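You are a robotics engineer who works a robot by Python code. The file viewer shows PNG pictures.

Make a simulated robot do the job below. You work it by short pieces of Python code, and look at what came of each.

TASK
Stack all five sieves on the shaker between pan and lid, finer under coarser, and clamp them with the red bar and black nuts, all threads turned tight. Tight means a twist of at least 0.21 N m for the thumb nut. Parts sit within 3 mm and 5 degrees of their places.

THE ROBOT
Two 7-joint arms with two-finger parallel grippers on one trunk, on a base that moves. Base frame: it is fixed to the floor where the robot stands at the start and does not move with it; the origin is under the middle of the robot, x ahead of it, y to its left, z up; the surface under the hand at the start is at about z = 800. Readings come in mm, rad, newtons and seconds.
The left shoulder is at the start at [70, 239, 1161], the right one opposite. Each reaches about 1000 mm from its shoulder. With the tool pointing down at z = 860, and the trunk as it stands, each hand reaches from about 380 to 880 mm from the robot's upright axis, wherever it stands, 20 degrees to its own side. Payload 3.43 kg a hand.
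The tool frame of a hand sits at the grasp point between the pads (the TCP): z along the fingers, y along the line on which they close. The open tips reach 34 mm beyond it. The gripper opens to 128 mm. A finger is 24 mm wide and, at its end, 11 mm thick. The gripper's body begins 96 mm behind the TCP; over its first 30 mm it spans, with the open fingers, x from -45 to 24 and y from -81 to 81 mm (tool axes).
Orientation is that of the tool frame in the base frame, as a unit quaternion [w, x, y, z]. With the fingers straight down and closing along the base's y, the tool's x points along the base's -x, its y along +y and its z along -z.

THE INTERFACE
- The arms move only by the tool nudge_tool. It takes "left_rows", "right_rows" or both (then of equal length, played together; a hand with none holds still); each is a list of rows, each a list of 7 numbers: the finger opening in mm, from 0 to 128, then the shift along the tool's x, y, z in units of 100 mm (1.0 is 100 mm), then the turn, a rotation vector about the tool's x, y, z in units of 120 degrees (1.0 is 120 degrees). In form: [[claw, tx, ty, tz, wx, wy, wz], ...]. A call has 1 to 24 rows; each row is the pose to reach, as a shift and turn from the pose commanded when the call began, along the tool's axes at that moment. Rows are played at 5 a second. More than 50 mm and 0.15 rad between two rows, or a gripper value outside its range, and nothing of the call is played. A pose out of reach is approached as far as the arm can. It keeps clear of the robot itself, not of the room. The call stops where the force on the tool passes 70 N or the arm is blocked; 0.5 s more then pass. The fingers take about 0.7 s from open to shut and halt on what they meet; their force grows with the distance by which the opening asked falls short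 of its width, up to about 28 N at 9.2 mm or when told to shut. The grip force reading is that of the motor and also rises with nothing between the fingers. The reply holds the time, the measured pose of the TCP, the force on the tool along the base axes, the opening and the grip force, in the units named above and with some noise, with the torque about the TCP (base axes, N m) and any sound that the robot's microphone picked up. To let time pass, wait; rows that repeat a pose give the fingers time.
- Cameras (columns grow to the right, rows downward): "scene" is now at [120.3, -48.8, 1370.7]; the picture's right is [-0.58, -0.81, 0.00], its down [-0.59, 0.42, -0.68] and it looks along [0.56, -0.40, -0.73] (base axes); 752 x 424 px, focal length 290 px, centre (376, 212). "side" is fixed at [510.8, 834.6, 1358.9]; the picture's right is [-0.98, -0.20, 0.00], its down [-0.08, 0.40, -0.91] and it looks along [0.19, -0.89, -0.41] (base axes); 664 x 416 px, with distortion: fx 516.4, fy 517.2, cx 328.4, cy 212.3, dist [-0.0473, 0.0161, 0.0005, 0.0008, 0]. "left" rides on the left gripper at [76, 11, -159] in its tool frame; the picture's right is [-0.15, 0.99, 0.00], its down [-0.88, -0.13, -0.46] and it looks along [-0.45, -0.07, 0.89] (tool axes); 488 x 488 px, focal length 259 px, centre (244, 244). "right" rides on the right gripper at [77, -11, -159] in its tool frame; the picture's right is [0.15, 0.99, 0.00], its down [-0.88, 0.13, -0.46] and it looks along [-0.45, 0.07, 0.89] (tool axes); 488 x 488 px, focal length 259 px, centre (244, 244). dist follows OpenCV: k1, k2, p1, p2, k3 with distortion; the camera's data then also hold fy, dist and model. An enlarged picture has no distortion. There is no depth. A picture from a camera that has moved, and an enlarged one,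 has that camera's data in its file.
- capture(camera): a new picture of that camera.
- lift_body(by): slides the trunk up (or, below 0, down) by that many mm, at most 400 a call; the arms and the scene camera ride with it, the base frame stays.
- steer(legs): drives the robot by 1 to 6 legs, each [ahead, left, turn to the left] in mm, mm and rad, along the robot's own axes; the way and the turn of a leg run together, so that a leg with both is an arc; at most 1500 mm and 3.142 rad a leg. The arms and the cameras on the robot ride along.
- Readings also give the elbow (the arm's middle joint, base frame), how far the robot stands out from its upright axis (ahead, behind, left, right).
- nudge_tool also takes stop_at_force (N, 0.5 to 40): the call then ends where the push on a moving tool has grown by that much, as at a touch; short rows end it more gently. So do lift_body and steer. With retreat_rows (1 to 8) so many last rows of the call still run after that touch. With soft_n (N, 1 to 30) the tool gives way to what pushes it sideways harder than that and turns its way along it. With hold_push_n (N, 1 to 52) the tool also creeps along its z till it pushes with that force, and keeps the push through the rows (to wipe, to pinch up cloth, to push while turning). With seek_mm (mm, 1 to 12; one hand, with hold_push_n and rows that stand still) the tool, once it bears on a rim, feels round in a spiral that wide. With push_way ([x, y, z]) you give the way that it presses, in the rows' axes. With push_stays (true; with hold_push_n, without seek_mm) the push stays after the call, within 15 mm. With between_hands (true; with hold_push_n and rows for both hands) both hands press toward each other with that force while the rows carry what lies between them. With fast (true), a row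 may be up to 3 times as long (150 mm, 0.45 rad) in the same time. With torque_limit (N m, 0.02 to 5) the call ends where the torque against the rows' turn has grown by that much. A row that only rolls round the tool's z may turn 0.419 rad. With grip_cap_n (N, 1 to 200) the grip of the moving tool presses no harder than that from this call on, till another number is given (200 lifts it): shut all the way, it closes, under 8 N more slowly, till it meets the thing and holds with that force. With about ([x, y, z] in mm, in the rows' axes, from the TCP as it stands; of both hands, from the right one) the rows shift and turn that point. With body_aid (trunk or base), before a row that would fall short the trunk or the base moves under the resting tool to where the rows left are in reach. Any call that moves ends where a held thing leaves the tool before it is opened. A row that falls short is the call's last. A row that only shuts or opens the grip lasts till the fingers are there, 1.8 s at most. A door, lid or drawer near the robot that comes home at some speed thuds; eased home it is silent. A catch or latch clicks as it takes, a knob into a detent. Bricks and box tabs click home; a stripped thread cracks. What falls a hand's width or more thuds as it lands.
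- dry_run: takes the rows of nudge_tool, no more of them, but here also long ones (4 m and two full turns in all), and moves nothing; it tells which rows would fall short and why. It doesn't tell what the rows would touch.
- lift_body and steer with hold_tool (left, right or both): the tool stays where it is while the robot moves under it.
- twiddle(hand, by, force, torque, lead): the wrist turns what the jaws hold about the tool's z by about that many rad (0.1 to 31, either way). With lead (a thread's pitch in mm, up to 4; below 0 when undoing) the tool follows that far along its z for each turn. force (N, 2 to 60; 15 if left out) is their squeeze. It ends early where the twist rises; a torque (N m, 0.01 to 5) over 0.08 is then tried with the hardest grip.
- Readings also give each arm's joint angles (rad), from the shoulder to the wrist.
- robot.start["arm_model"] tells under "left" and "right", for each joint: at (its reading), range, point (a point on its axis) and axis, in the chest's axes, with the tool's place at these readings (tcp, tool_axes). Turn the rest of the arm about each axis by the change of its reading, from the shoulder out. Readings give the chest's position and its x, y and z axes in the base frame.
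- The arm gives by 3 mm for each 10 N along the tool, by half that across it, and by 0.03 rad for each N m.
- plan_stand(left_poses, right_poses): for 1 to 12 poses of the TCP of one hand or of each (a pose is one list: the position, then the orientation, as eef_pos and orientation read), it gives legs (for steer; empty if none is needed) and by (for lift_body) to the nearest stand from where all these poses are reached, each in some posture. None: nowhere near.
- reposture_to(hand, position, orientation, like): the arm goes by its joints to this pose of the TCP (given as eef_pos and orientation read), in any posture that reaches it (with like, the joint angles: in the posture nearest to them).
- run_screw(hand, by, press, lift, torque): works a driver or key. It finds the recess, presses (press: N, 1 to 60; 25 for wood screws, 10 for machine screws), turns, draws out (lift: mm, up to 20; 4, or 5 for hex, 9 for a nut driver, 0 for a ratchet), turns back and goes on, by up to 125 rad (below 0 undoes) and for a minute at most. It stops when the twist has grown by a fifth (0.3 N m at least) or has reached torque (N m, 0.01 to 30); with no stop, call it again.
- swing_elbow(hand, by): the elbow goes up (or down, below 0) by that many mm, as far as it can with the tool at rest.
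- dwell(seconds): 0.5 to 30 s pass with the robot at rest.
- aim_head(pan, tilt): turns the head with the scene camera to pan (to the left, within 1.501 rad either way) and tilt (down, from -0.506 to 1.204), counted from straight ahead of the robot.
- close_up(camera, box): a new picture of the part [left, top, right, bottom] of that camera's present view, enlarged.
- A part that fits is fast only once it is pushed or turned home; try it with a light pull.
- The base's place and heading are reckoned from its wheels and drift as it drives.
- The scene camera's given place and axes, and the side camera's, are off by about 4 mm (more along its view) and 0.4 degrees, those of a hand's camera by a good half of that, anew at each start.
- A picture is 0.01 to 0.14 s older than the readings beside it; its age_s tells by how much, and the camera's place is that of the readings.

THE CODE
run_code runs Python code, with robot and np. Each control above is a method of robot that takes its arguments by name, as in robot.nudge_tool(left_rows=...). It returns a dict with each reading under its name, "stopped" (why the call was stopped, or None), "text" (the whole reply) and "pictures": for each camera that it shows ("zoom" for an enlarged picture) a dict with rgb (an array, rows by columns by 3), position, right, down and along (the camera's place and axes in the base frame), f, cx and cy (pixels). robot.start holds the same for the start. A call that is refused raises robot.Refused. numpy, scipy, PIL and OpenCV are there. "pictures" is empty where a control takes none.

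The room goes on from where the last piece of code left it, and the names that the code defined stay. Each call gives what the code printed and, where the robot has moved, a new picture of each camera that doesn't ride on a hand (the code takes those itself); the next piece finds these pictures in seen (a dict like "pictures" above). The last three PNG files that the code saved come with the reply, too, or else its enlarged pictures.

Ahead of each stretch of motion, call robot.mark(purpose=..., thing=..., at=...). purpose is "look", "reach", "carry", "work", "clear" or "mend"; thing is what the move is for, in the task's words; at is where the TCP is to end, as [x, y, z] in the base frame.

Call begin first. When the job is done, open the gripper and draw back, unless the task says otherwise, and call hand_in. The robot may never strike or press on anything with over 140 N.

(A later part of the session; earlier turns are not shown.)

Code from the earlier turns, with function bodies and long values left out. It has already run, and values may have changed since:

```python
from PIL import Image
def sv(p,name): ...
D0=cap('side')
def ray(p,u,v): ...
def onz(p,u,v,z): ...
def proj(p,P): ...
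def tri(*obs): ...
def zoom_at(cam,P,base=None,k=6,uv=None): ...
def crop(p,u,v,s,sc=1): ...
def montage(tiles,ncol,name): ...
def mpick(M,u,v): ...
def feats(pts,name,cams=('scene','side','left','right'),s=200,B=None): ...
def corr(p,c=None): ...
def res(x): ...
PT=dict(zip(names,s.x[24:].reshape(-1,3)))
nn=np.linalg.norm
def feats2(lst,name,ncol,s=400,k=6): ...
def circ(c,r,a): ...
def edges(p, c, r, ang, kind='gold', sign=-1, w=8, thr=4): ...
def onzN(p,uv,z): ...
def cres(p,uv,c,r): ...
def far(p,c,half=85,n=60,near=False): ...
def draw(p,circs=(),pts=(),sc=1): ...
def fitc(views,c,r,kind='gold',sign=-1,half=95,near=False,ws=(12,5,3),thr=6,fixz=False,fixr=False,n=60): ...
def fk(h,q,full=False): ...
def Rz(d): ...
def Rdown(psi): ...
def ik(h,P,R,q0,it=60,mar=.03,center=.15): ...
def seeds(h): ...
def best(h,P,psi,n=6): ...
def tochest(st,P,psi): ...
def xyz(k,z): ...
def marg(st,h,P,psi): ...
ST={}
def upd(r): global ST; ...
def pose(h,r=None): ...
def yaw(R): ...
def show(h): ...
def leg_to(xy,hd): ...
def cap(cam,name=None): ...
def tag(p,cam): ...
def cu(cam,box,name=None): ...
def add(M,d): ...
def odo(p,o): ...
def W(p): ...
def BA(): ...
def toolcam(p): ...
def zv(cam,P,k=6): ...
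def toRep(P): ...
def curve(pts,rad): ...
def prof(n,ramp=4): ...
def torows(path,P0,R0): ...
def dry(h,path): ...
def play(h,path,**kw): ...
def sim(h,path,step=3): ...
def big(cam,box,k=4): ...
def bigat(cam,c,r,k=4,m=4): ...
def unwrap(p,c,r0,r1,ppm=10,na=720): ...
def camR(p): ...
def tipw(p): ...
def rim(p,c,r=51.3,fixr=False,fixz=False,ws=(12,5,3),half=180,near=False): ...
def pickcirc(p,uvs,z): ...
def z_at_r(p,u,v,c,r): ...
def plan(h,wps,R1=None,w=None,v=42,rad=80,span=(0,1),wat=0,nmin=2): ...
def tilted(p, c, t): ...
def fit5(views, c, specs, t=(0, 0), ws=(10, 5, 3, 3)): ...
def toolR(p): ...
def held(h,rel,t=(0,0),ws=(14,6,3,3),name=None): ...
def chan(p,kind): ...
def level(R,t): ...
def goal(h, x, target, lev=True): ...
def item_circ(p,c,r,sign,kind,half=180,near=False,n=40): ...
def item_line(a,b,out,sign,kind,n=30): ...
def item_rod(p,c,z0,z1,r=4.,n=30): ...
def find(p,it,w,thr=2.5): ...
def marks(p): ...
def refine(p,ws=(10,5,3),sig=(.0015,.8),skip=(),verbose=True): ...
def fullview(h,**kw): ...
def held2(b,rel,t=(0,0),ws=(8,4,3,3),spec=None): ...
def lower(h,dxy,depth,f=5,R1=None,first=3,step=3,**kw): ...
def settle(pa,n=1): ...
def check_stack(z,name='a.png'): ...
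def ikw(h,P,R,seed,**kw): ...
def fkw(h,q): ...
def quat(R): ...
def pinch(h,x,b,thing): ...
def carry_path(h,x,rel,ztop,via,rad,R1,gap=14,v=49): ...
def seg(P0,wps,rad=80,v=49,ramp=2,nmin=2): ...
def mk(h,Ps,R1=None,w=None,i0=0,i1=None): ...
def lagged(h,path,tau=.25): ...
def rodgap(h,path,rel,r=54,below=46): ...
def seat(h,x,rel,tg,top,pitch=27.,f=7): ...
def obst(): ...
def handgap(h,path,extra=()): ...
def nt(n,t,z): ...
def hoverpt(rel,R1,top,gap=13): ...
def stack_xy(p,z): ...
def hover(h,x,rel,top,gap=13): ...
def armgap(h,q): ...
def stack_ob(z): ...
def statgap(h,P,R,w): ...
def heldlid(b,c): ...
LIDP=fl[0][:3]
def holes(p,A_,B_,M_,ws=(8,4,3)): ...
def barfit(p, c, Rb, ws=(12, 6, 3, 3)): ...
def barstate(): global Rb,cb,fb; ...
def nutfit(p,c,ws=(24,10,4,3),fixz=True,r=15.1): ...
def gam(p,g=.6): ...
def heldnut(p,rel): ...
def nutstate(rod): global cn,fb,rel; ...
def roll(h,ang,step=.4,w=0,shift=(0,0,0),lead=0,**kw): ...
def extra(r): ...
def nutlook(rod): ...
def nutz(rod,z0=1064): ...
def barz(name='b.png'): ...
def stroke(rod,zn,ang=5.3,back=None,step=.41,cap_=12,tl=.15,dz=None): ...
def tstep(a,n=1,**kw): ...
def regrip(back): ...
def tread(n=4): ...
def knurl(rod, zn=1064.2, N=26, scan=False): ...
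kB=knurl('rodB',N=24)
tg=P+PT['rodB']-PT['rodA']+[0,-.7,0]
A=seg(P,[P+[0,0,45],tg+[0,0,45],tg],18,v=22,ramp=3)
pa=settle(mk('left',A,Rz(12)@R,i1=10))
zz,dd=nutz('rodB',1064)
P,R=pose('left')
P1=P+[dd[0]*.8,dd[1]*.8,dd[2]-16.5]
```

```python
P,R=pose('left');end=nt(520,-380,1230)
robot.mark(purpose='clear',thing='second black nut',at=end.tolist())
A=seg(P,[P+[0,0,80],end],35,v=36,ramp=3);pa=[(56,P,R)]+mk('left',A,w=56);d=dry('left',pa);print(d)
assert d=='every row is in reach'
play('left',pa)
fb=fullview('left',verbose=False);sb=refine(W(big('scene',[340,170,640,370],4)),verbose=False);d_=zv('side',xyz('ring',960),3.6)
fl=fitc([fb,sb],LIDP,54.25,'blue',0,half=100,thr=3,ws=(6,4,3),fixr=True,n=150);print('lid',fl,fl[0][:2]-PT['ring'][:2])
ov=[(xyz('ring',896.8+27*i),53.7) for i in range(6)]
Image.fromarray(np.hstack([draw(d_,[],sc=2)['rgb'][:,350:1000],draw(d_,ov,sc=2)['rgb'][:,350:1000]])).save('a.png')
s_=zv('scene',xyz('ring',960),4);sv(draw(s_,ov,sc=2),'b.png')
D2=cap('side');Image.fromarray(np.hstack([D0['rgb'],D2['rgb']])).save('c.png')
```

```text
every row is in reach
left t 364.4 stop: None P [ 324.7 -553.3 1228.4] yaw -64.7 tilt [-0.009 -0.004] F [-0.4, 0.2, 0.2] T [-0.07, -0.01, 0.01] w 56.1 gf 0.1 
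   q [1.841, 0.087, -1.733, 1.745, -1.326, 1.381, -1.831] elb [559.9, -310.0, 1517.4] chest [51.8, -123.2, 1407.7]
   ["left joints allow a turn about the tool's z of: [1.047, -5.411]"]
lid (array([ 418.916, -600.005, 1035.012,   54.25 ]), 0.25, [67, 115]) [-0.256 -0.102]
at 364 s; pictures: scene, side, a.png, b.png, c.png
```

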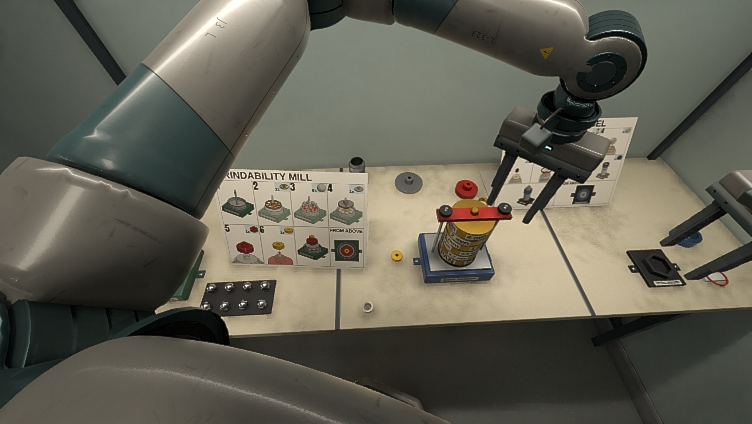

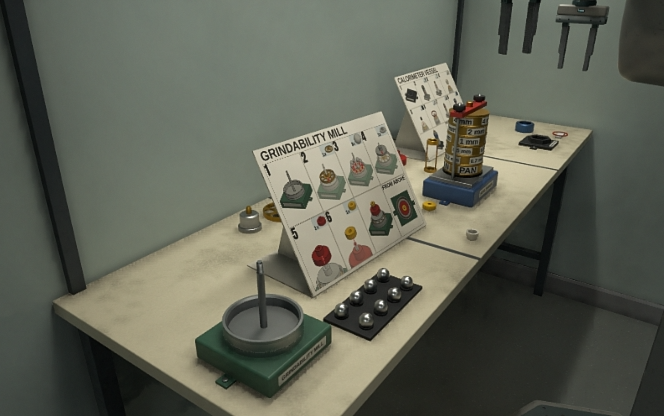

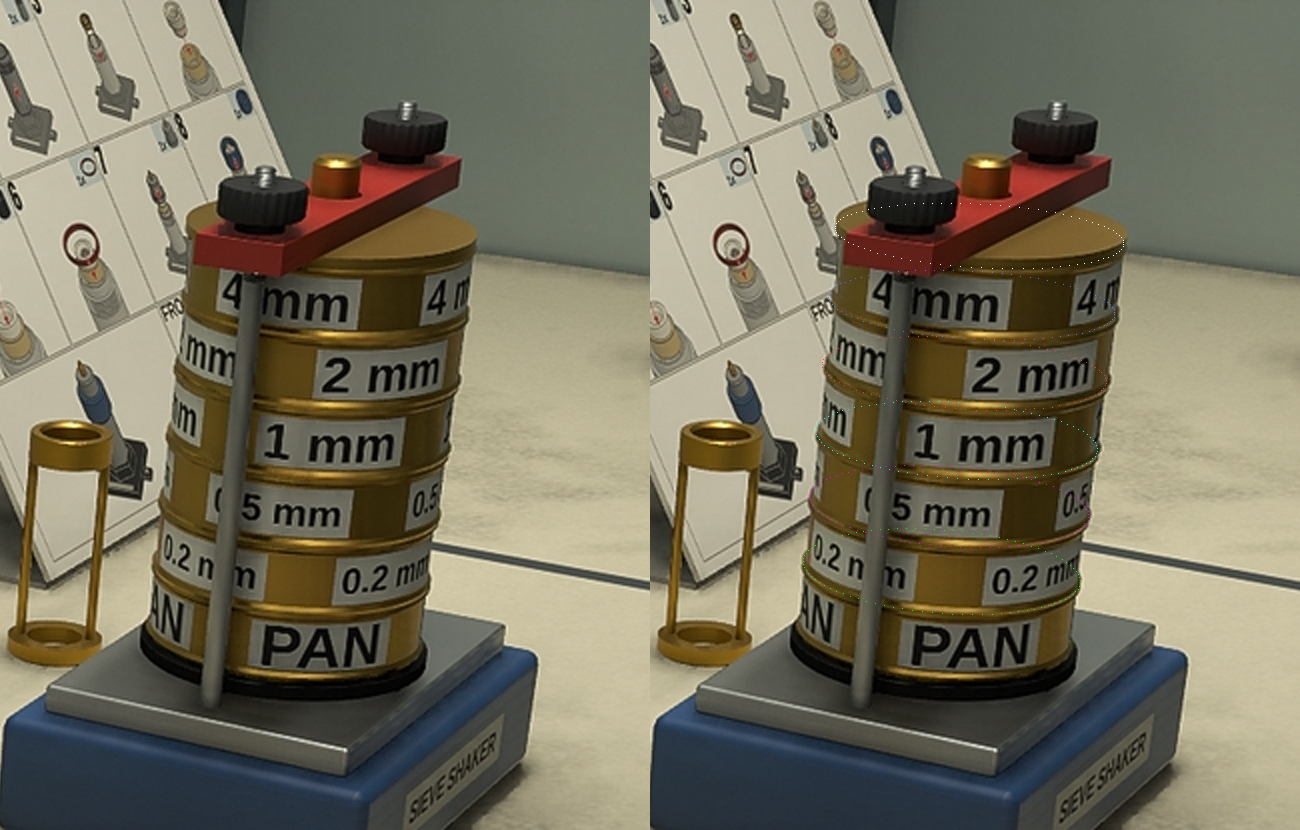

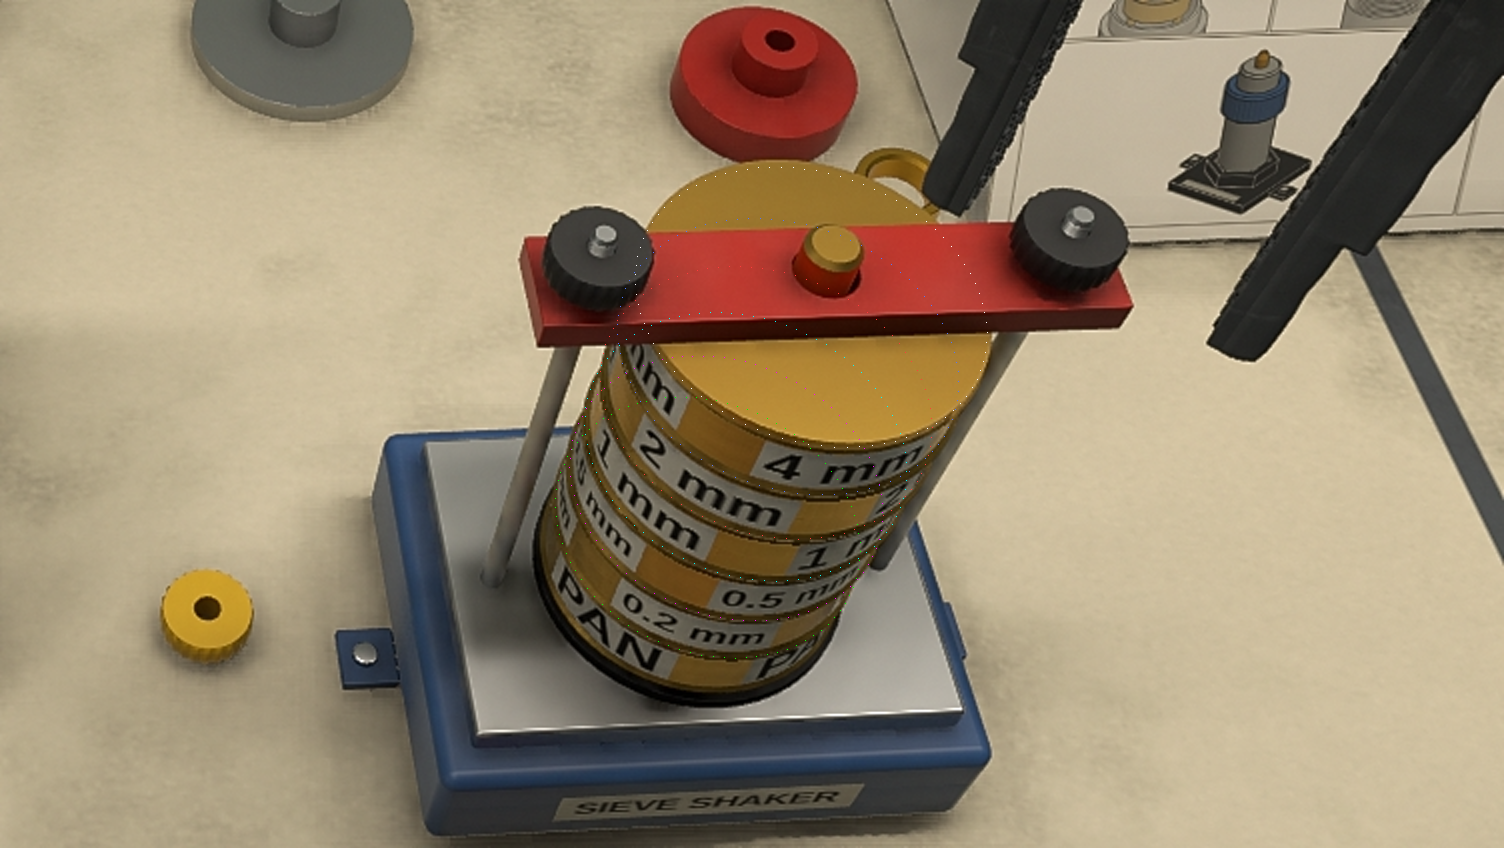

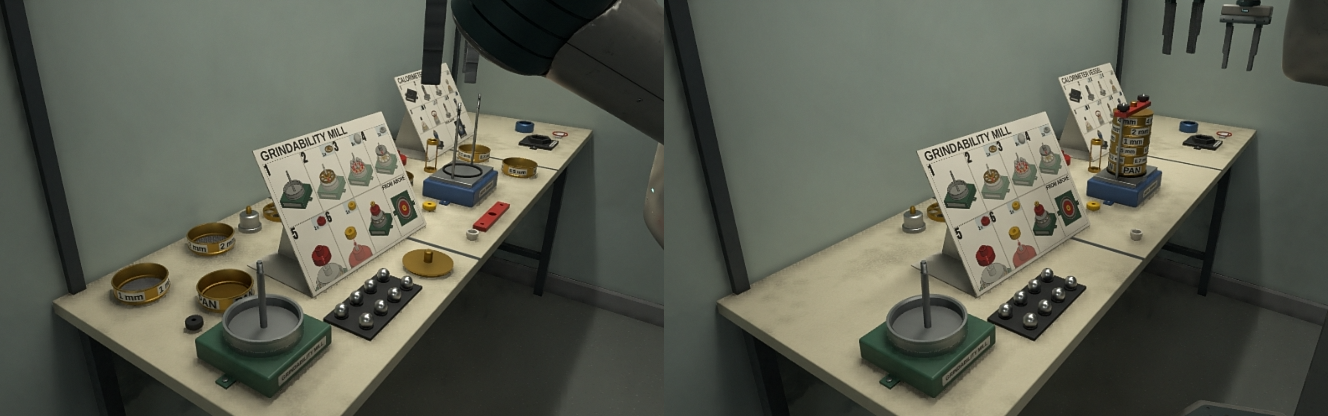

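Request:
hand_in()

```text
Handed in.
```

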